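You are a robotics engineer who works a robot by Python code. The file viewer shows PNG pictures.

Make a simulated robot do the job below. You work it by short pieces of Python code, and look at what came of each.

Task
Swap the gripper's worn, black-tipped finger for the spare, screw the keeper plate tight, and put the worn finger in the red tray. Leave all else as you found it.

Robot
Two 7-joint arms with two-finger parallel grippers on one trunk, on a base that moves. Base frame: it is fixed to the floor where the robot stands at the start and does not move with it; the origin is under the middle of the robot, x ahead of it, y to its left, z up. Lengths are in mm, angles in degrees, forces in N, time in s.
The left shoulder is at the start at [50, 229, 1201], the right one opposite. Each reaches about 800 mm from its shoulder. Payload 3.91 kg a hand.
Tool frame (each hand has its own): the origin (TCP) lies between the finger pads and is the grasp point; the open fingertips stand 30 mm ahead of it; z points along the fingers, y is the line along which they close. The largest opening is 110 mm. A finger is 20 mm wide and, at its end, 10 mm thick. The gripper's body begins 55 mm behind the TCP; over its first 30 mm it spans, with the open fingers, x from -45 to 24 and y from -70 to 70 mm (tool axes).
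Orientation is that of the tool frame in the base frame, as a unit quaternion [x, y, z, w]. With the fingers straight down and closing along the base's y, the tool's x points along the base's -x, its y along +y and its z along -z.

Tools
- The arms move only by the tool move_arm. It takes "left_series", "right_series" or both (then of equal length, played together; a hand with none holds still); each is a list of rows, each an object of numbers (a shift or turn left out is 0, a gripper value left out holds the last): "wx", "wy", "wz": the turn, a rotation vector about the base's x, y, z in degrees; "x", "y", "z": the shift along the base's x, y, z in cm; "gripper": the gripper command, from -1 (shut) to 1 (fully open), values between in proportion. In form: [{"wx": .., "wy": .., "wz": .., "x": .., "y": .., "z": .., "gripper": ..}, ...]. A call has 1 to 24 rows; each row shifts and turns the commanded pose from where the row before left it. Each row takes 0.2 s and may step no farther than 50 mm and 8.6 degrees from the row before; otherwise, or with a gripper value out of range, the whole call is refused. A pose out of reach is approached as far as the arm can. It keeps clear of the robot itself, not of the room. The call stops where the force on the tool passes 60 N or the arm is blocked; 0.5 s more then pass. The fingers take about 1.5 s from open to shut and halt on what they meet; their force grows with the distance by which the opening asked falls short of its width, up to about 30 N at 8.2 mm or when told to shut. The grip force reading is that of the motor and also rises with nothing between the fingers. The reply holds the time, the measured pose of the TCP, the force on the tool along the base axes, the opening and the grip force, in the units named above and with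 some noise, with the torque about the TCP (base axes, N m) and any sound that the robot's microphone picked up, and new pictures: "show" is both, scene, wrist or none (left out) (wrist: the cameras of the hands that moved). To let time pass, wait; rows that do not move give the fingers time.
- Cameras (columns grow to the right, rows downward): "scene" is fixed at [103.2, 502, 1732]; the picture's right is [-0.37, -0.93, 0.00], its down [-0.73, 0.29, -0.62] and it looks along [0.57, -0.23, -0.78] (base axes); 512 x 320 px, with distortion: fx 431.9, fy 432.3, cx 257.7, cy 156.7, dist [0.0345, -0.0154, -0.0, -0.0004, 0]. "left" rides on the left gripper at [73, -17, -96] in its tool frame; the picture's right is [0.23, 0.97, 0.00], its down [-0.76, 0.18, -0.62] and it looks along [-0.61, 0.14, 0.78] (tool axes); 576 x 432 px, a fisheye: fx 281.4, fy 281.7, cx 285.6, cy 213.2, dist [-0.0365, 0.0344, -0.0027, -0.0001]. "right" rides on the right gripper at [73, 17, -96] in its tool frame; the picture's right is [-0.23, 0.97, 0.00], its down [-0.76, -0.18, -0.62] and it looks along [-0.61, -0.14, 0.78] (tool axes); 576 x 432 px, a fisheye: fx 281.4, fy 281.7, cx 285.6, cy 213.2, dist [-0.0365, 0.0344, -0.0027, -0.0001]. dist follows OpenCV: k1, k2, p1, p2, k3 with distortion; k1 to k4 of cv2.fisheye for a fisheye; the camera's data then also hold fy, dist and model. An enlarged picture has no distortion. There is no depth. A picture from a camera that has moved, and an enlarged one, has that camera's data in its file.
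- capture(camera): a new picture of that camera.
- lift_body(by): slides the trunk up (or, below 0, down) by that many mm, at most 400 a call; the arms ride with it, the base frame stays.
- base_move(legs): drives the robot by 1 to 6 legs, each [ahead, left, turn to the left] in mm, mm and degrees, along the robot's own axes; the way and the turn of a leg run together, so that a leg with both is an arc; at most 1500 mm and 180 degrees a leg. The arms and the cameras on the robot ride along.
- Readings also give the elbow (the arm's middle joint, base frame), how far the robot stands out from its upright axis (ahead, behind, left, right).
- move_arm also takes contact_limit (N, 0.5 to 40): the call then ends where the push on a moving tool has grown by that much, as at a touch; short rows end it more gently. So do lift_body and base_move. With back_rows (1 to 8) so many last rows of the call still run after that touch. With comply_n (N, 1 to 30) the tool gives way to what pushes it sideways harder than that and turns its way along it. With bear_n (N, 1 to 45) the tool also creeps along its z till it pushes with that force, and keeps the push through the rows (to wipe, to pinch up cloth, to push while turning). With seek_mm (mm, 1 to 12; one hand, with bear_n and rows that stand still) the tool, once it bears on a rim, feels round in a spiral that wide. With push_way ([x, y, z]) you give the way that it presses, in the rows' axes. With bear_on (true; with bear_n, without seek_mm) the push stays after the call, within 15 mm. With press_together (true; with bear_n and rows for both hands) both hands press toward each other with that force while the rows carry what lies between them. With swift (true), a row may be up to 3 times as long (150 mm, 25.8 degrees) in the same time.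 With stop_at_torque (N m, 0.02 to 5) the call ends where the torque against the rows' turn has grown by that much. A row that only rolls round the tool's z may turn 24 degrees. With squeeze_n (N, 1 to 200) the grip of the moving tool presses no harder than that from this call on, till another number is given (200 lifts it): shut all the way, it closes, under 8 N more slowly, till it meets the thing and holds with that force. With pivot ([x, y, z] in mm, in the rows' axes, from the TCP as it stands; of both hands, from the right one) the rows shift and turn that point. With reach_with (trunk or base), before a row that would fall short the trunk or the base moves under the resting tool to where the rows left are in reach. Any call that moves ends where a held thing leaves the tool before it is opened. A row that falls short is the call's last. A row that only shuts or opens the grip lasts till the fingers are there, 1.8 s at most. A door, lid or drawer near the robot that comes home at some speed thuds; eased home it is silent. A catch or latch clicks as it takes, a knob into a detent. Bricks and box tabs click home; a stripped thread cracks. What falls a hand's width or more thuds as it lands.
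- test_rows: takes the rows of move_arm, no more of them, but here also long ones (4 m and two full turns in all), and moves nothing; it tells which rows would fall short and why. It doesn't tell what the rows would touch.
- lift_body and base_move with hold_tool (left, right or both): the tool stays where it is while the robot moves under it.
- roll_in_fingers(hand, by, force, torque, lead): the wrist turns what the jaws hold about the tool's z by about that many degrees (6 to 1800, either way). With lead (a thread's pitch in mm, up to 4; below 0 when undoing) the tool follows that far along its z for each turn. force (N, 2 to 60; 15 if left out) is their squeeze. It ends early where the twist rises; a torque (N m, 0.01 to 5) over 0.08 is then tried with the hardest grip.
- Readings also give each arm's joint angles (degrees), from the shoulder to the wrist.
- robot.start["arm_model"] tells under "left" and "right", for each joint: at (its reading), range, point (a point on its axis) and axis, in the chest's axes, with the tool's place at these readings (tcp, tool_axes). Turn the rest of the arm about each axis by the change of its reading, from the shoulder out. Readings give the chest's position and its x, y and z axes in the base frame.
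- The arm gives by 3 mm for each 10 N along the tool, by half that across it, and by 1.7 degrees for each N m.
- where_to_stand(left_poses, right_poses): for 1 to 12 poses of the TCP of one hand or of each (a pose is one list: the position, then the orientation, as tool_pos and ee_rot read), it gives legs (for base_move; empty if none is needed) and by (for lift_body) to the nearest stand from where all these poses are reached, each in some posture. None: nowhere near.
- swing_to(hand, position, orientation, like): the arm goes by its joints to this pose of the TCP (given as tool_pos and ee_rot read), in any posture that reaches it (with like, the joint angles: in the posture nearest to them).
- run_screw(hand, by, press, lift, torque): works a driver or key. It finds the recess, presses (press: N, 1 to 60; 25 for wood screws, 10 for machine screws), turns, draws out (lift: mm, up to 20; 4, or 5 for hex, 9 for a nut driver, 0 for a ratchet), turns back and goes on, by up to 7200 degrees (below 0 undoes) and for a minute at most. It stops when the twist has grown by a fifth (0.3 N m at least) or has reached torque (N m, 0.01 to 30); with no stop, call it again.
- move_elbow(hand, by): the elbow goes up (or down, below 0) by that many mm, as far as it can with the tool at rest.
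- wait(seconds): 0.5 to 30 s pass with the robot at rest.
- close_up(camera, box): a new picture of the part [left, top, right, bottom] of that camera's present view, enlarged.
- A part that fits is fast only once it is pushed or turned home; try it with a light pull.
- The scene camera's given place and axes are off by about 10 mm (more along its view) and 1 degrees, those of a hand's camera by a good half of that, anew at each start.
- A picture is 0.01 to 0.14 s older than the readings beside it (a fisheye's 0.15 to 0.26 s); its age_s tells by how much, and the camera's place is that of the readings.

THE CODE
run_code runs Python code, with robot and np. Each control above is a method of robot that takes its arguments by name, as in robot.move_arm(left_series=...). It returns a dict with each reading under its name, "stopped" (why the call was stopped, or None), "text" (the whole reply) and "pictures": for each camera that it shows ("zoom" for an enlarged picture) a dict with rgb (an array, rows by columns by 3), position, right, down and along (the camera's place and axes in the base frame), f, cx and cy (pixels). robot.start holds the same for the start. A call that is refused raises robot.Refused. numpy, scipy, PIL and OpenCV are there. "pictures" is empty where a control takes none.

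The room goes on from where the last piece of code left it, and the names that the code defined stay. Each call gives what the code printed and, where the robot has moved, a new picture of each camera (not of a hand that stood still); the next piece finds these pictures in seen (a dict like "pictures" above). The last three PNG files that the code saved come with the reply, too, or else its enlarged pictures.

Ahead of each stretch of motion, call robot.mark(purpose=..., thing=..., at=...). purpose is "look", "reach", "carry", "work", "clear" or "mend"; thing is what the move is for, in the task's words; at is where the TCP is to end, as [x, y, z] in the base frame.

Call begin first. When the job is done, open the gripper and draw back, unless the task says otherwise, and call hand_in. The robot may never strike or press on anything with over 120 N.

Request:
begin()

```text
The code runs in /workdir/runs/start0.
time_s: 0.0
left_tool_pos: [279.7, 386.1, 1152.0]
left_ee_rot: [0.001, 1.0, 0.0, 0.001]
left_ft_force: [-0.3, 0.1, 0.1]
left_moment: [0.0, 0.01, -0.03]
left_gripper_width: 110.1
left_grasp_force: 0.1
left_joint angles: [30.9, 109.5, -10.6, 126.2, 116.4, -96.8, 30.8]
left_elbow: [15.6, 521.7, 1296.8]
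right_tool_pos: [415.6, 6.7, 1187.0]
right_ee_rot: [0.0, 1.0, 0.002, 0.001]
right_ft_force: [0.8, 0.2, 0.2]
right_moment: [-0.02, 0.0, -0.01]
right_gripper_width: 109.9
right_grasp_force: 0.0
right_joint angles: [101.4, 10.4, -71.8, 87.2, -79.1, 110.4, -99.4]
right_elbow: [348.5, -266.6, 1268.5]
trunk travel left (down, up): [-421.0, 82.0]
robot x, y, heading: [-3.3, -1.3, 0.1]
stands out: [461.0, 295.0, 594.0, 330.0]
chest position: [-1.0, 1.7, 1201.0]
chest axes: [[1.0, 0.0, 0.0], [0.0, 1.0, 0.0], [0.0, 0.0, 1.0]]
at 0 s; pictures: scene, right, left
```

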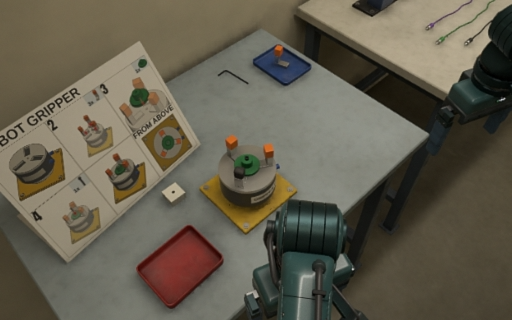

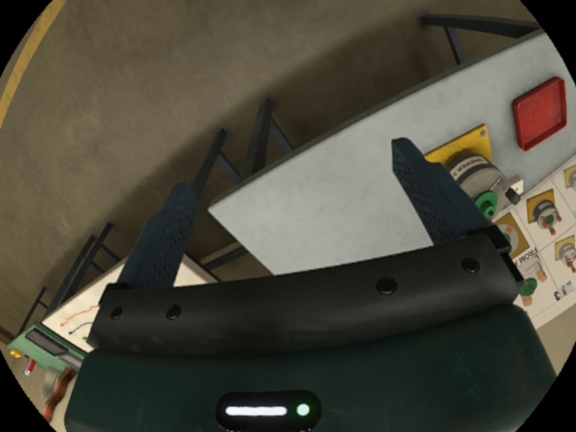

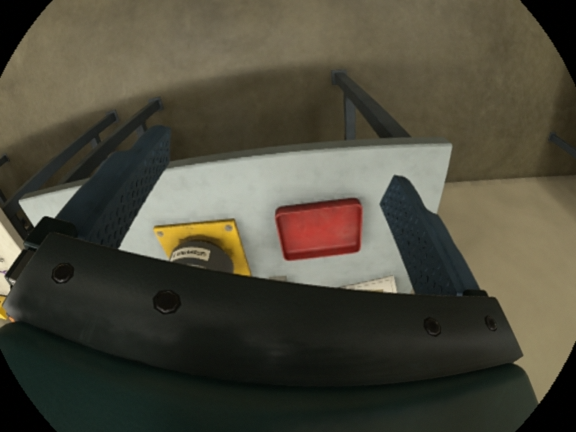

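```python
from PIL import Image
def sv(r,name):
    p=r['pictures']['zoom']; Image.fromarray(p['rgb']).save(name); return p
z1=sv(robot.close_up(camera='scene',box=[0,35,210,270]),'a.png')
z2=sv(robot.close_up(camera='scene',box=[190,125,310,240]),'b.png')
z3=sv(robot.close_up(camera='scene',box=[205,30,325,105]),'c.png')
print({k:v for k,v in z1.items() if k!='rgb'}, z1['rgb'].shape)
print(robot.start.keys()); print(robot.start['arm_model'])
for c,p in robot.start['pictures'].items(): print(c,{k:v for k,v in p.items() if k!='rgb'})
```

```text
{'position': array([ 103.2,  502. , 1732. ]), 'right': array([-0.3749, -0.927 ,  0.    ]), 'down': array([-0.7272,  0.2941, -0.6202]), 'along': array([ 0.5749, -0.2325, -0.7845]), 'f': 590.3, 'cx': 357.4, 'cy': 165.6, 'age_s': 0.028} (320, 512, 3)
dict_keys(['stopped', 'text', 'time_s', 'left_tool_pos', 'left_ee_rot', 'left_ft_force', 'left_moment', 'left_gripper_width', 'left_grasp_force', 'left_joint angles', 'left_elbow', 'right_tool_pos', 'right_ee_rot', 'right_ft_force', 'right_moment', 'right_gripper_width', 'right_grasp_force', 'right_joint angles', 'right_elbow', 'trunk travel left (down, up)', 'robot x, y, heading', 'stands out', 'chest position', 'chest axes', 'pictures', 'arm_model'])
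{'left': {'at': [30.92, 109.52, -10.6, 126.24, 116.4, -96.76, 30.75], 'range': [[-66.0, 170.0], [-23.0, 147.0], [-147.0, 147.0], [2.0, 144.0], [-164.0, 164.0], [-115.0, 115.0], [-172.0, 172.0]], 'point': [[50.0, 164.6, 0.0], [50.0, 229.0, 0.0], [34.0, 316.7, 26.7], [15.4, 522.4, 96.0], [105.6, 489.6, 116.2], [279.7, 386.1, 140.2], [279.7, 386.1, 85.2]], 'axis': [[0.0, -1.0, 0.0], [0.8579, 0.0, 0.5138], [0.1717, -0.9425, -0.2867], [0.3182, 0.3285, -0.8893], [-0.8535, 0.5076, -0.1179], [-0.5111, -0.8595, -0.0004], [-0.0004, -0.0002, 1.0]], 'slides': [False, False, False, False, False, False, False], 'tcp': [279.8, 386.1, -49.8], 'tool_axes': [[-1.0, -0.0003, -0.0004], [-0.0003, 1.0, 0.0002], [0.0004, 0.0002, -1.0]]}, 'right': {'at': [101.44, 10.42, -71.77, 87.17, -79.05, 110.41, -99.44], 'range': [[-66.0, 170.0], [-23.0, 147.0], [-147.0, 147.0], [2.0, 144.0], [-164.0, 164.0], [-115.0, 115.0], [-172.0, 172.0]], 'point': [[50.0, -164.6, 0.0], [50.0, -229.0, 0.0], [139.6, -245.8, 18.1], [351.0, -266.4, 67.3], [384.9, -182.2, 104.4], [416.2, 6.3, 175.8], [416.2, 6.4, 120.8]], 'axis': [[0.0, -1.0, 0.0], [0.1983, 0.0, -0.9801], [0.964, -0.1808, 0.1951], [-0.2438, -0.3077, 0.9197], [0.1537, 0.9241, 0.3499], [-0.9864, 0.1642, -0.0001], [0.0003, 0.0012, -1.0]], 'slides': [False, False, False, False, False, False, False], 'tcp': [416.3, 6.5, -14.2], 'tool_axes': [[-1.0, 0.0002, -0.0003], [0.0002, 1.0, 0.0012], [0.0003, 0.0012, -1.0]]}}
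scene {'position': array([ 103.2,  502. , 1732. ]), 'right': array([-0.3749, -0.927 ,  0.    ]), 'down': array([-0.7272,  0.2941, -0.6202]), 'along': array([ 0.5749, -0.2325, -0.7845]), 'f': 431.9, 'cx': 257.7, 'cy': 156.7, 'fy': 432.3, 'dist': array([ 0.0345, -0.0154, -0.    , -0.0004,  0.    ]), 'model': 'radial', 'age_s': 0.028}
right {'position': array([ 345.1,   24.3, 1281.7]), 'right': array([0.2278, 0.9737, 0.0017]), 'down': array([ 0.7617, -0.1793,  0.6228]), 'along': array([ 0.6066, -0.1406, -0.7824]), 'f': 281.4, 'cx': 285.6, 'cy': 213.2, 'fy': 281.7, 'dist': array([-0.0365,  0.0344, -0.0027, -0.0001]), 'model': 'fisheye', 'age_s': 0.22}
left {'position': array([ 207.1,  369.6, 1247.2]), 'right': array([-2.270e-01,  9.739e-01,  4.000e-04]), 'down': array([0.7618, 0.1773, 0.623 ]), 'along': array([ 0.6068,  0.1418, -0.7822]), 'f': 281.4, 'cx': 285.6, 'cy': 213.2, 'fy': 281.7, 'dist': array([-0.0365,  0.0344, -0.0027, -0.0001]), 'model': 'fisheye', 'age_s': 0.193}
at 0 s; pictures: a.png, b.png, c.png
```

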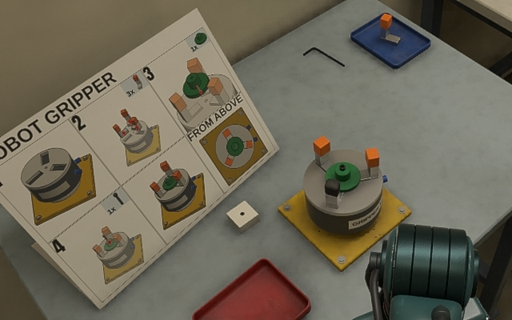

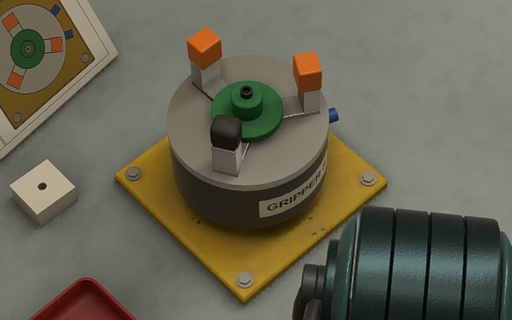

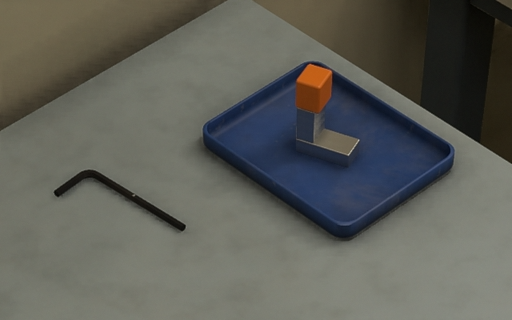

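```python
def up(p,name,s=2):
    im=Image.fromarray(p['rgb']); im.resize((im.width*s,im.height*s),Image.BICUBIC).save(name)
def cu(cam,box,name=None,s=2):
    p=robot.close_up(camera=cam,box=box)['pictures']['zoom']
    if name: up(p,name,s)
    return p
cu('scene',[45,80,145,165],'a.png')
cu('scene',[100,45,200,175],'b.png')
cu('scene',[30,145,160,260],'c.png')
```

```text
at 0 s; pictures: a.png, b.png, c.png
```

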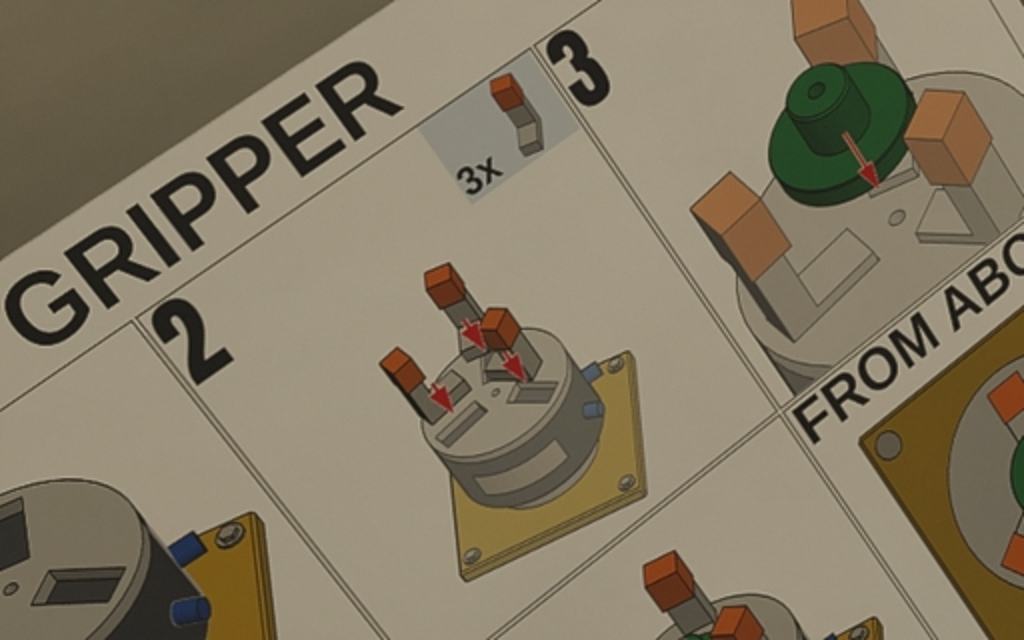

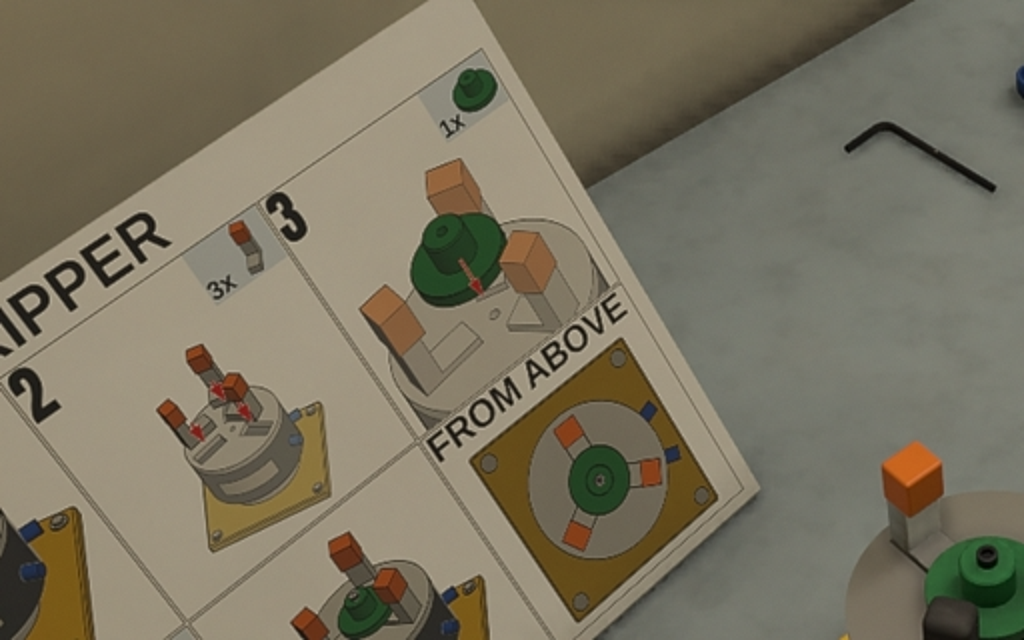

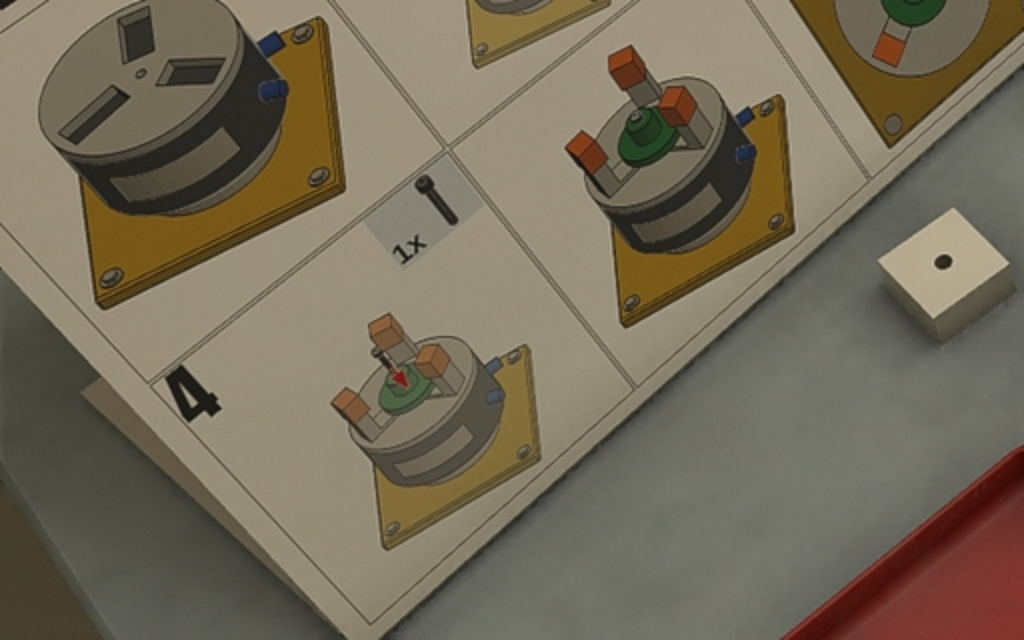

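```python
S1=cu('scene',[207,133,292,186],'a.png')
R1=cu('right',[420,110,548,230],'b.png')
L1=cu('left',[145,200,305,290],'c.png')
for p in (S1,R1,L1): print({k:v for k,v in p.items() if k!='rgb'}, p['rgb'].shape)
```

```text
{'position': array([ 103.2,  502. , 1732. ]), 'right': array([-0.3749, -0.927 ,  0.    ]), 'down': array([-0.7272,  0.2941, -0.6202]), 'along': array([ 0.5749, -0.2325, -0.7845]), 'f': 2601.2, 'cx': 305.1, 'cy': 143.2, 'age_s': 0.028} (320, 512, 3)
{'position': array([ 345.1,   24.3, 1281.7]), 'right': array([0.2278, 0.9737, 0.0017]), 'down': array([ 0.7617, -0.1793,  0.6228]), 'along': array([ 0.6066, -0.1406, -0.7824]), 'f': 607.3, 'cx': -317.4, 'cy': 436.6, 'age_s': 0.22} (576, 576, 3)
{'position': array([ 207.1,  369.6, 1247.2]), 'right': array([-2.270e-01,  9.739e-01,  4.000e-04]), 'down': array([0.7618, 0.1773, 0.623 ]), 'along': array([ 0.6068,  0.1418, -0.7822]), 'f': 901.8, 'cx': 511.6, 'cy': 171.6, 'age_s': 0.193} (576, 576, 3)
at 0 s; pictures: a.png, b.png, c.png
```

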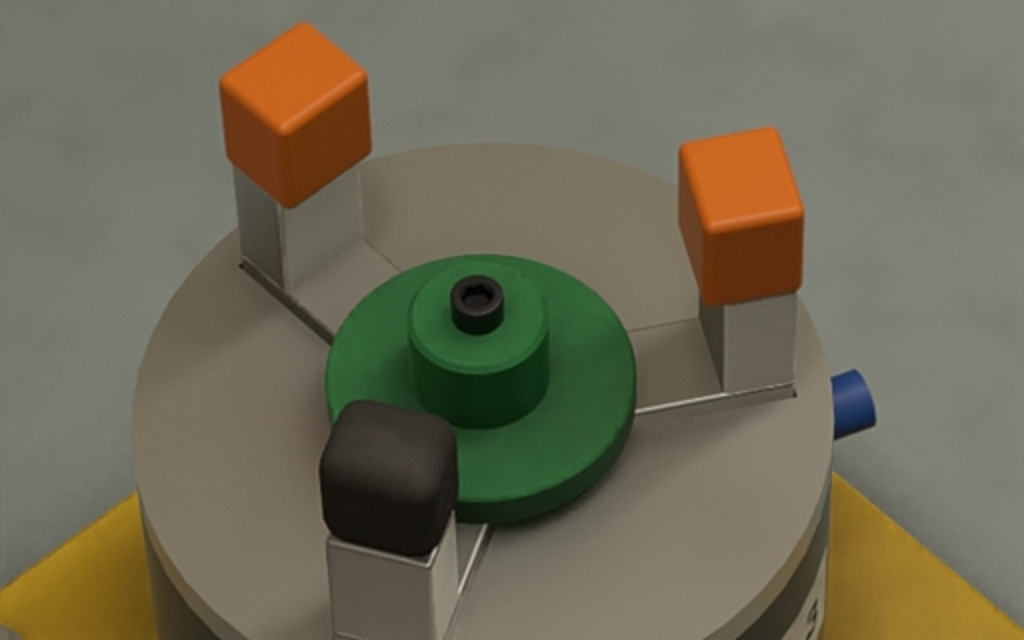

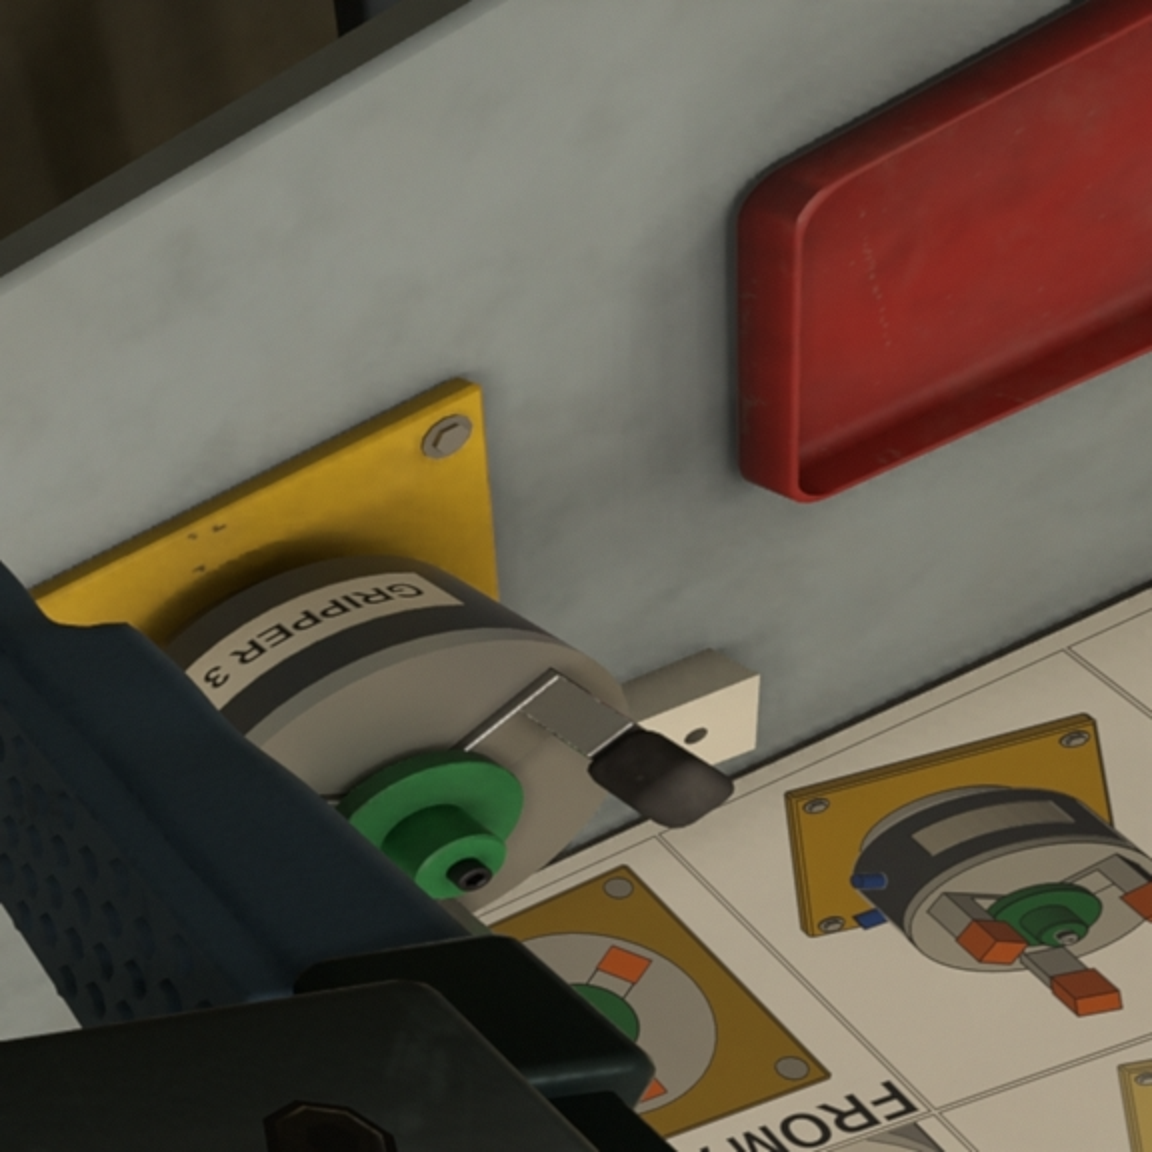

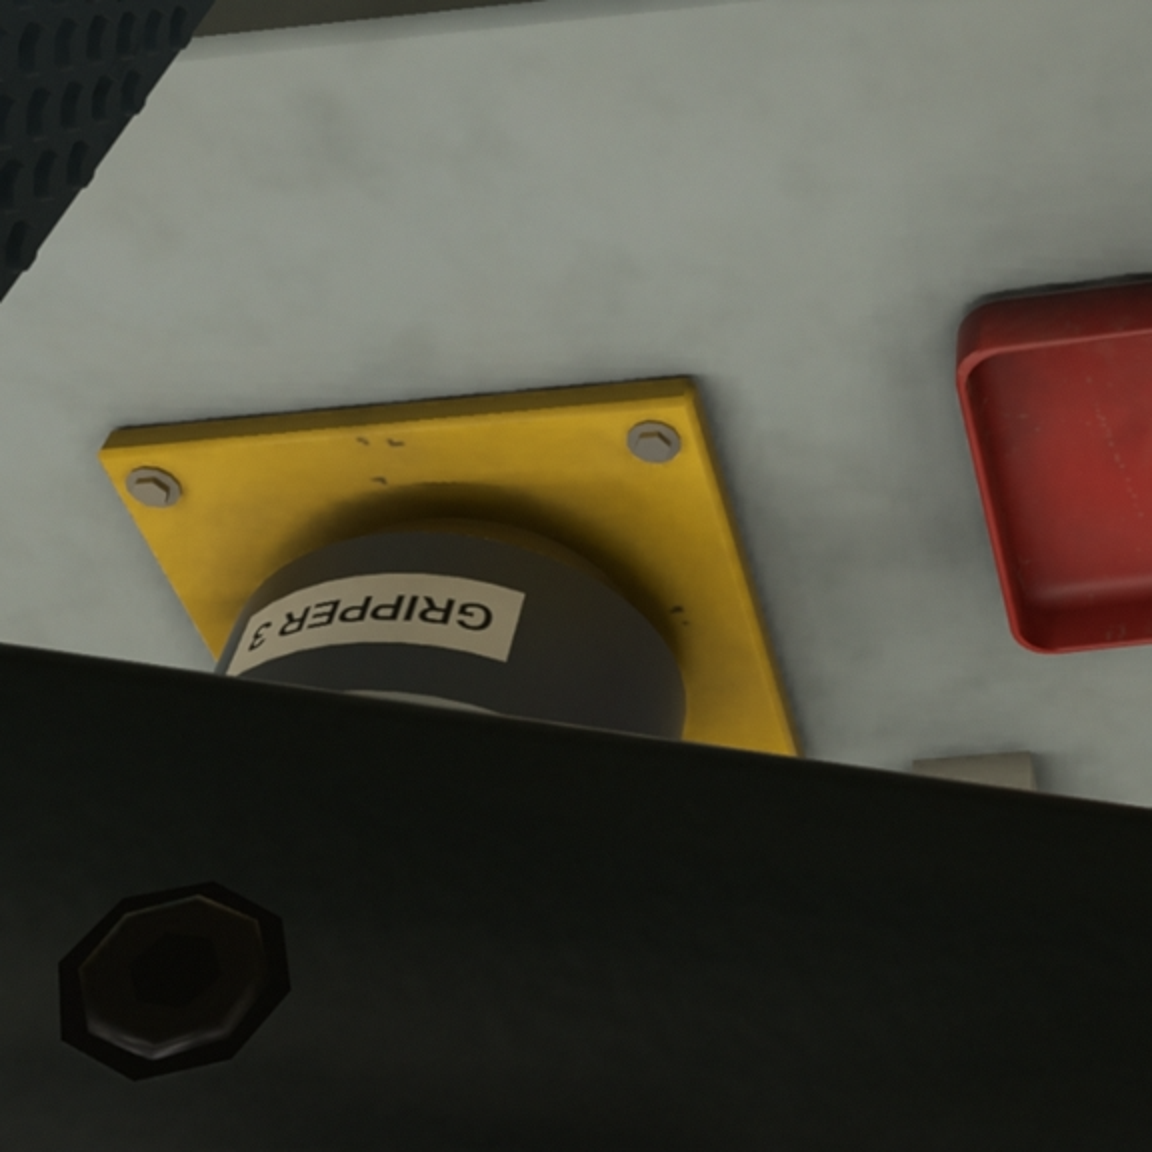

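```python
def ray(p,u,v,s=2):
    u=(u+0.5)/s-0.5; v=(v+0.5)/s-0.5
    d=p['along']+p['right']*(u-p['cx'])/p['f']+p['down']*(v-p['cy'])/p['f']
    return np.array(p['position'],float), d/np.linalg.norm(d)
def tri(*rs):
    A=np.zeros((3,3));b=np.zeros(3)
    for o,d in rs:
        M=np.eye(3)-np.outer(d,d);A+=M;b+=M@o
    x=np.linalg.solve(A,b)
    return x.round(1),[round(float(np.linalg.norm(np.cross(x-o,d))),1) for o,d in rs]
def onz(r,z):
    o,d=r; return (o+d*(z-o[2])/d[2]).round(1)
def proj(p,X,s=2):
    d=np.array(X,float)-p['position']; z=d@p['along']
    return np.array([(p['cx']+p['f']*(d@p['right'])/z+0.5)*s-0.5,(p['cy']+p['f']*(d@p['down'])/z+0.5)*s-0.5])
print('screw',tri(ray(S1,477,297),ray(R1,473,878)))
print('bolt FL',tri(ray(z2,245,279,1),ray(R1,449,438),ray(L1,654,443)), tri(ray(R1,449,438),ray(L1,654,443)))
print('bolt FR',tri(ray(z2,368,179,1),ray(L1,152,488)))
print('hole',tri(ray(z2,42,186,1),ray(R1,696,736)))
print('corner bottom FL',tri(ray(R1,462,378),ray(L1,692,378)),tri(ray(z2,245,304,1),ray(R1,462,378),ray(L1,692,378)))
print('corner top FL',tri(ray(R1,480,388),ray(L1,692,392)))
print('block bottom',tri(ray(R1,713,649),ray(L1,1031,753)))
S2=cu('scene',[205,55,265,95],'a.png')
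S3=cu('scene',[250,40,315,88],'b.png')
S4=cu('scene',[150,165,235,220],'c.png')
```

```text
screw (array([653.7, 305.5, 988.8]), [0.9, 0.9])
bolt FL (array([561.1, 345.6, 871.1]), [0.7, 3.2, 3.2]) (array([561.6, 346.3, 870.2]), [3.2, 3.2])
bolt FR (array([620. , 205. , 858.1]), [2.4, 2.4])
hole (array([708.8, 473.5, 876.8]), [1.9, 1.9])
corner bottom FL (array([546.6, 353.6, 858. ]), [3.7, 3.7]) (array([545.7, 352.3, 859.6]), [1.3, 3.7, 3.8])
corner top FL (array([547.5, 354.7, 864.3]), [4.6, 4.6])
block bottom (array([683.8, 483.7, 856.9]), [1.6, 1.6])
at 0 s; pictures: a.png, b.png, c.png
```

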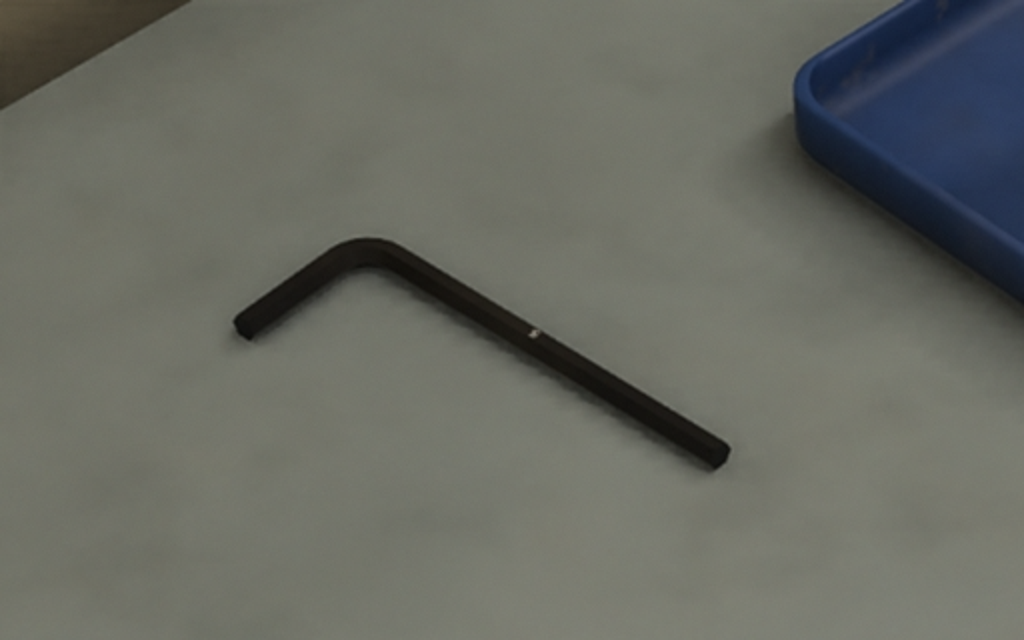

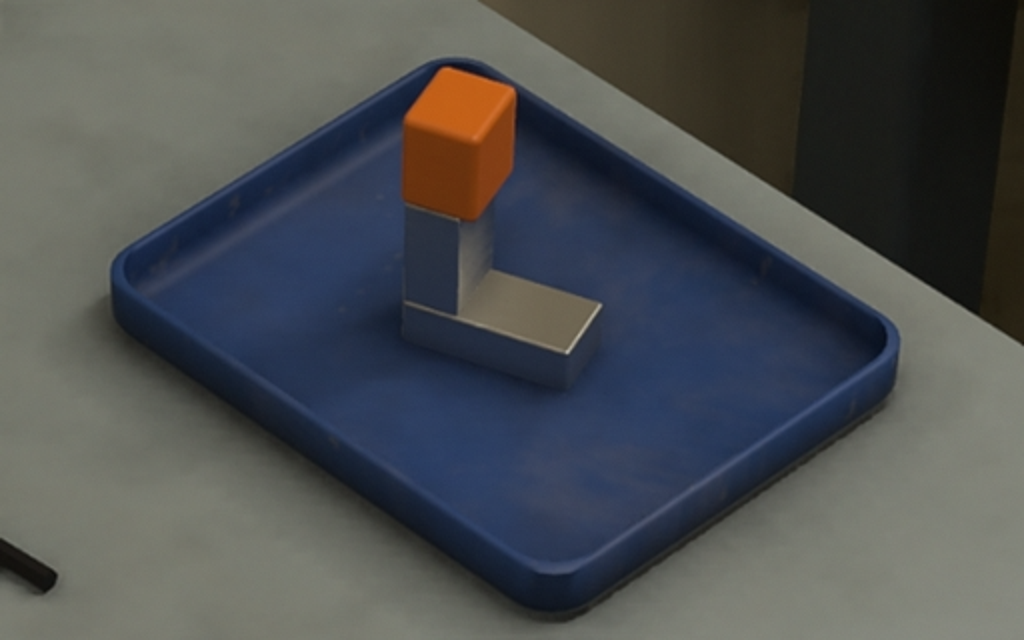

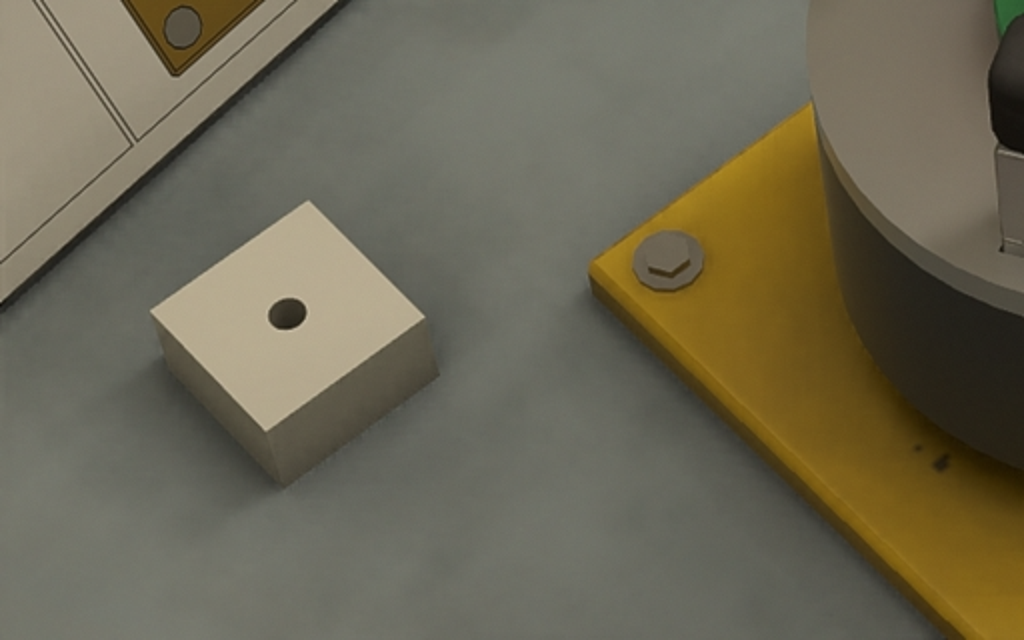

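```python
ZT=853
for n,uv in dict(short=(242,326),bend=(368,240),long=(722,456)).items(): print(n,onz(ray(S2,*uv),ZT+2.5))
def vert(r,xy):
    o,d=r; t=((np.array(xy)-o[:2])@d[:2])/(d[:2]@d[:2]); return (o+d*t).round(1)
a=onz(ray(S3,402,337),ZT+3); b=onz(ray(S3,566,391),ZT+3); c=onz(ray(S3,599,343),ZT+3)
print('spare foot',a,b,c,np.linalg.norm(a-b),np.linalg.norm(b-c))
print(vert(ray(S3,405,302),a[:2]),vert(ray(S3,405,205),a[:2]),vert(ray(S3,404,120),a[:2]))
for uv in [(404,120),(445,67),(516,87),(477,141)]: print(onz(ray(S3,*uv),ZT+3+66))
print('block',[onz(ray(S4,*uv),877) for uv in [(150,313),(308,200),(426,317),(267,432),(287,313),(268,313),(307,313)]])
print('red tray',[onz(ray(robot.start['pictures']['scene'],*uv,1),ZT+15) for uv in [(136,268),(189,225),(224,261),(170,308)]])
print('table',[onz(ray(robot.start['pictures']['scene'],*uv,1),ZT) for uv in [(263,28),(429,135),(345,213),(230,319)]])
print('board bottom',[onz(ray(robot.start['pictures']['scene'],*uv,1),ZT) for uv in [(200,145),(68,263)]])
sc=np.array([653.7,305.5,988.8])
print('scale mm/px',np.dot(sc-S1['position'],S1['along'])/S1['f']/2)
for n,uv in dict(head=(477,297),boss=(478,315),plate=(480,377),body=(482,405)).items(): print(n,vert(ray(S1,*uv),sc[:2]))
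for n,uv in dict(a=(242,265),b=(795,395),c=(335,634),d=(724,392),e=(285,290),f=(365,240),g=(487,527)).items(): print(n,onz(ray(S1,*uv),957))
```

```text
short [1081.9  235.8  855.5]
bend [1096.2  205.4  855.5]
long [1014.   164.6  855.5]
spare foot [1060.5   59.5  856. ] [1028.9   32.1  856. ] [1041.4   18.1  856. ] 41.82487298247293 18.76832437912346
[1060.3   59.1  866.2] [1060.7   59.9  894. ] [1061.1   60.8  917.5]
[1055.8   63.2  922. ]
[1069.7   47.2  922. ]
[1057.2   35.4  922. ]
[1043.    51.1  922. ]
block [array([716.9, 499.7, 877. ]), array([732. , 462.4, 877. ]), array([694.9, 447.9, 877. ]), array([680.2, 485. , 877. ]), array([706.4, 473.8, 877. ]), array([707.9, 477.4, 877. ]), array([704.9, 470. , 877. ])]
red tray [array([554.4, 597.6, 868. ]), array([611.8, 464.3, 868. ]), array([499.5, 419.6, 868. ]), array([445. , 552.7, 868. ])]
table [array([1256.7,   16.1,  853. ]), array([ 643.1, -215.5,  853. ]), array([513.9, 114.4, 853. ]), array([384.5, 448. , 853. ])]
board bottom [array([841.4, 368.5, 853. ]), array([629. , 733.7, 853. ])]
scale mm/px 0.1816871251729971
head [653.7 305.5 990.2]
boss [653.7 305.5 984.9]
plate [653.7 305.5 966.3]
body [653.6 305.3 957.7]
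a [702.4 335.4 957. ]
b [634.4 250.  957. ]
c [615.8 348.3 957. ]
d [640.  262.1 957. ]
e [693.6 329.9 957. ]
f [699.4 311.6 957. ]
g [627.7 314.3 957. ]
at 0 s; pictures: none, as the robot has not moved
```

```python
import time
from scipy.spatial.transform import Rotation as Ro
def Rdown(az):
    # fingers down; az = heading of the tool's -x (0 = start)
    return Ro.from_euler('z',az,degrees=True)*Ro.from_quat([0,1,0,0])
def pose(p,R): return [float(x) for x in p]+[float(x) for x in R.as_quat()]
U=np.array([.932,.363]);V=np.array([-.363,.932])
def ws(l,r):
    kw={}
    if l: kw['left_poses']=l
    if r: kw['right_poses']=r
    o=robot.where_to_stand(**kw); print(o['text']); return o
o=ws(None,[pose([1035,175,884],Rdown(26))])
print({k:v for k,v in o.items() if k not in('text','pictures')})
o=ws(None,[pose([1056,49,925],Rdown(41))])
o=ws([pose([654,305,1080],Rdown(0))],[pose([1035,175,884],Rdown(26)),pose([1056,49,925],Rdown(41)),pose([654,305,1000],Rdown(82)),pose([707,474,925],Rdown(82)),pose([528,508,925],Rdown(142))])
o=ws(None,[pose([1150,220,884],Rdown(26))])
o=ws([pose([950,420,884],Rdown(26))],[pose([1100,30,884],Rdown(26))])
A=cu('left',[60,40,460,240],'a.png',1);B=cu('right',[150,0,550,260],'b.png',1)
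```

```text
legs: [[300.0, 75.0, 0.0], [0.0, 0.0, 90.0]]
by: -100.0
{'stopped': None, 'legs': [[300.0, 75.0, 0.0], [0.0, 0.0, 90.0]], 'by': -100.0}
legs: [[300.0, 75.0, 0.0], [0.0, 0.0, 60.0]]
by: -100.0
legs: None
by: None
legs: None
by: None
legs: None
by: None
at 0 s; pictures: scene, a.png, b.png
```

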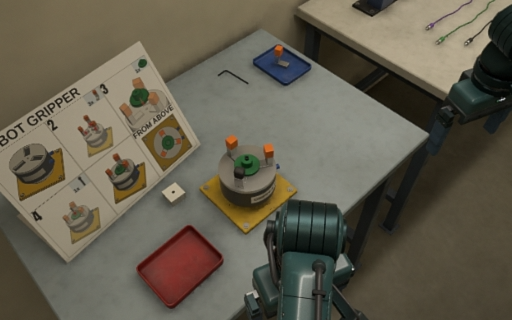

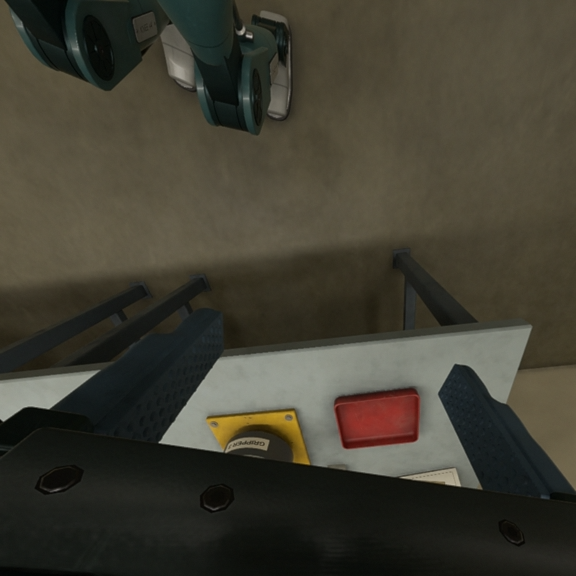

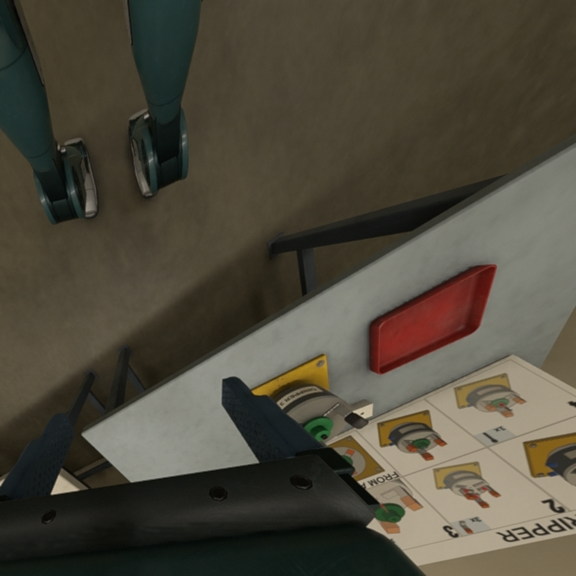

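```python
from scipy.optimize import least_squares
AM=robot.start['arm_model']
def fk(hand,q,full=False):
    m=AM[hand];R=np.eye(3);t=np.zeros(3);pts=[]
    for i in range(7):
        p=np.array(m['point'][i]);a=np.array(m['axis'][i]);a=a/np.linalg.norm(a)
        pts.append(R@p+t)
        th=np.radians(q[i]-m['at'][i]);K=np.array([[0,-a[2],a[1]],[a[2],0,-a[0]],[-a[1],a[0],0]])
        Ri=np.eye(3)+np.sin(th)*K+(1-np.cos(th))*K@K
        t=R@(p-Ri@p)+t;R=R@Ri
    T=np.array(m['tool_axes']).T
    P=R@np.array(m['tcp'])+t
    return (P,R@T,pts) if full else (P,R@T)
def ik(hand,P,R,stand,q0=None,reg=0.02,marg=3):
    # stand=(x,y,heading,chest z)
    Rc=Ro.from_euler('z',stand[2],degrees=True).as_matrix();c=np.array([stand[0],stand[1],stand[3]])
    Pl=Rc.T@(np.array(P)-c);Rl=Rc.T@R.as_matrix()
    rg=np.array(AM[hand]['range']);lo=rg[:,0]+marg;hi=rg[:,1]-marg
    q0=np.clip(np.array(AM[hand]['at'] if q0 is None else q0,float),lo+.01,hi-.01)
    def f(q):
        p,r=fk(hand,q);return np.r_[p-Pl,Ro.from_matrix(r@Rl.T).as_rotvec()*300,reg*(q-q0)]
    s=least_squares(f,q0,bounds=(lo,hi),max_nfev=60)
    pts=[Rc@p+c for p in fk(hand,s.x,True)[2]]
    return s.x.round(0),round(float(np.linalg.norm(s.fun[:6])),1),pts[3].round(0)
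seenst=set()
for u in range(850,1130,30):
  for v in (-300,-100,100):
    for h in ('left','right'):
        p=U*u+V*v
        o=robot.where_to_stand(**{h+'_poses':[pose([p[0],p[1],1000],Rdown(21))]})
        L=o['legs']
        if L: seenst.add((round(float(np.dot(L[0][:2],U))),round(float(np.dot(L[0][:2],V))),sum(l[2] for l in L),o['by']))
print(sorted(seenst))
A=cu('right',[140,0,440,20],'a.png',1);print({k:v for k,v in A.items() if k!='rgb'})
```

```text
[(225, -249, -15.0, 0.0), (237, -12, 0.0, 0.0), (252, -179, -30.0, 0.0), (280, -109, -60.0, 0.0), (280, -109, -30.0, 0.0), (280, -109, -15.0, 0.0), (280, -109, 0.0, 0.0), (280, -109, 60.0, 0.0), (291, 128, 60.0, 0.0), (307, -39, -60.0, 0.0), (307, -39, -30.0, 0.0), (307, -39, -15.0, 0.0), (307, -39, 0.0, 0.0), (307, -39, 60.0, 0.0), (307, -39, 90.0, 0.0), (319, 198, -60.0, 0.0), (319, 198, 60.0, 0.0), (319, 198, 90.0, 0.0), (334, 31, 0.0, 0.0), (361, 101, 15.0, 0.0), (361, 101, 30.0, 0.0), (377, -66, 15.0, 0.0), (388, 171, 15.0, 0.0)]
{'position': array([ 345.1,   24.3, 1281.7]), 'right': array([0.2278, 0.9737, 0.0017]), 'down': array([ 0.7617, -0.1793,  0.6228]), 'along': array([ 0.6066, -0.1406, -0.7824]), 'f': 370.7, 'cx': 276.8, 'cy': 647.9, 'age_s': 0.22}
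at 0 s; pictures: scene, a.png
```

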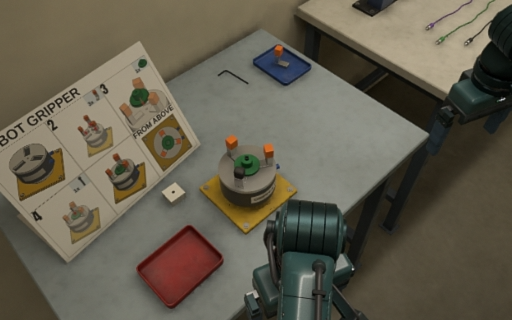

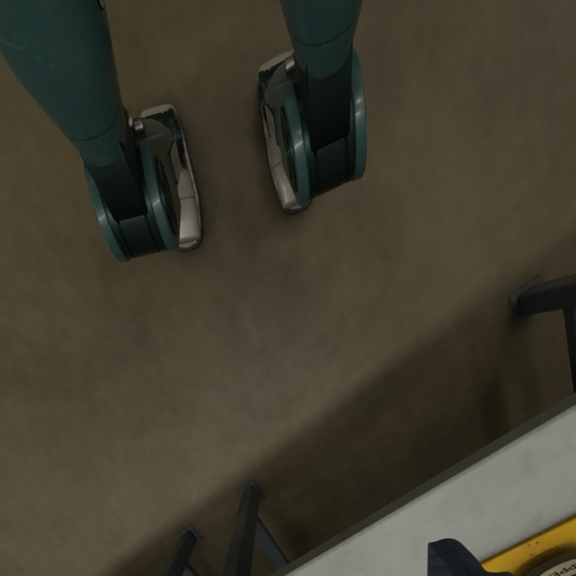

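```python
FR=cu('right',[370,120,510,260],'a.png',2);FL=cu('right',[90,160,230,300],'b.png',2)
S5=cu('scene',[410,60,512,165],'c.png',2)
for p in (FR,FL): print({k:v for k,v in p.items() if k!='rgb'})
r=robot.capture(camera='right');print(r.keys());print(r['text'])
```

```text
{'position': array([ 345.1,   24.3, 1281.7]), 'right': array([0.2278, 0.9737, 0.0017]), 'down': array([ 0.7617, -0.1793,  0.6228]), 'along': array([ 0.6066, -0.1406, -0.7824]), 'f': 732.2, 'cx': -227.9, 'cy': 374.1, 'age_s': 0.22}
{'position': array([ 345.1,   24.3, 1281.7]), 'right': array([0.2278, 0.9737, 0.0017]), 'down': array([ 0.7617, -0.1793,  0.6228]), 'along': array([ 0.6066, -0.1406, -0.7824]), 'f': 843.8, 'cx': 745.1, 'cy': 221.1, 'age_s': 0.22}
dict_keys(['stopped', 'text', 'taken', 'pictures'])
taken
at 0 s; pictures: a.png, b.png, c.png
```

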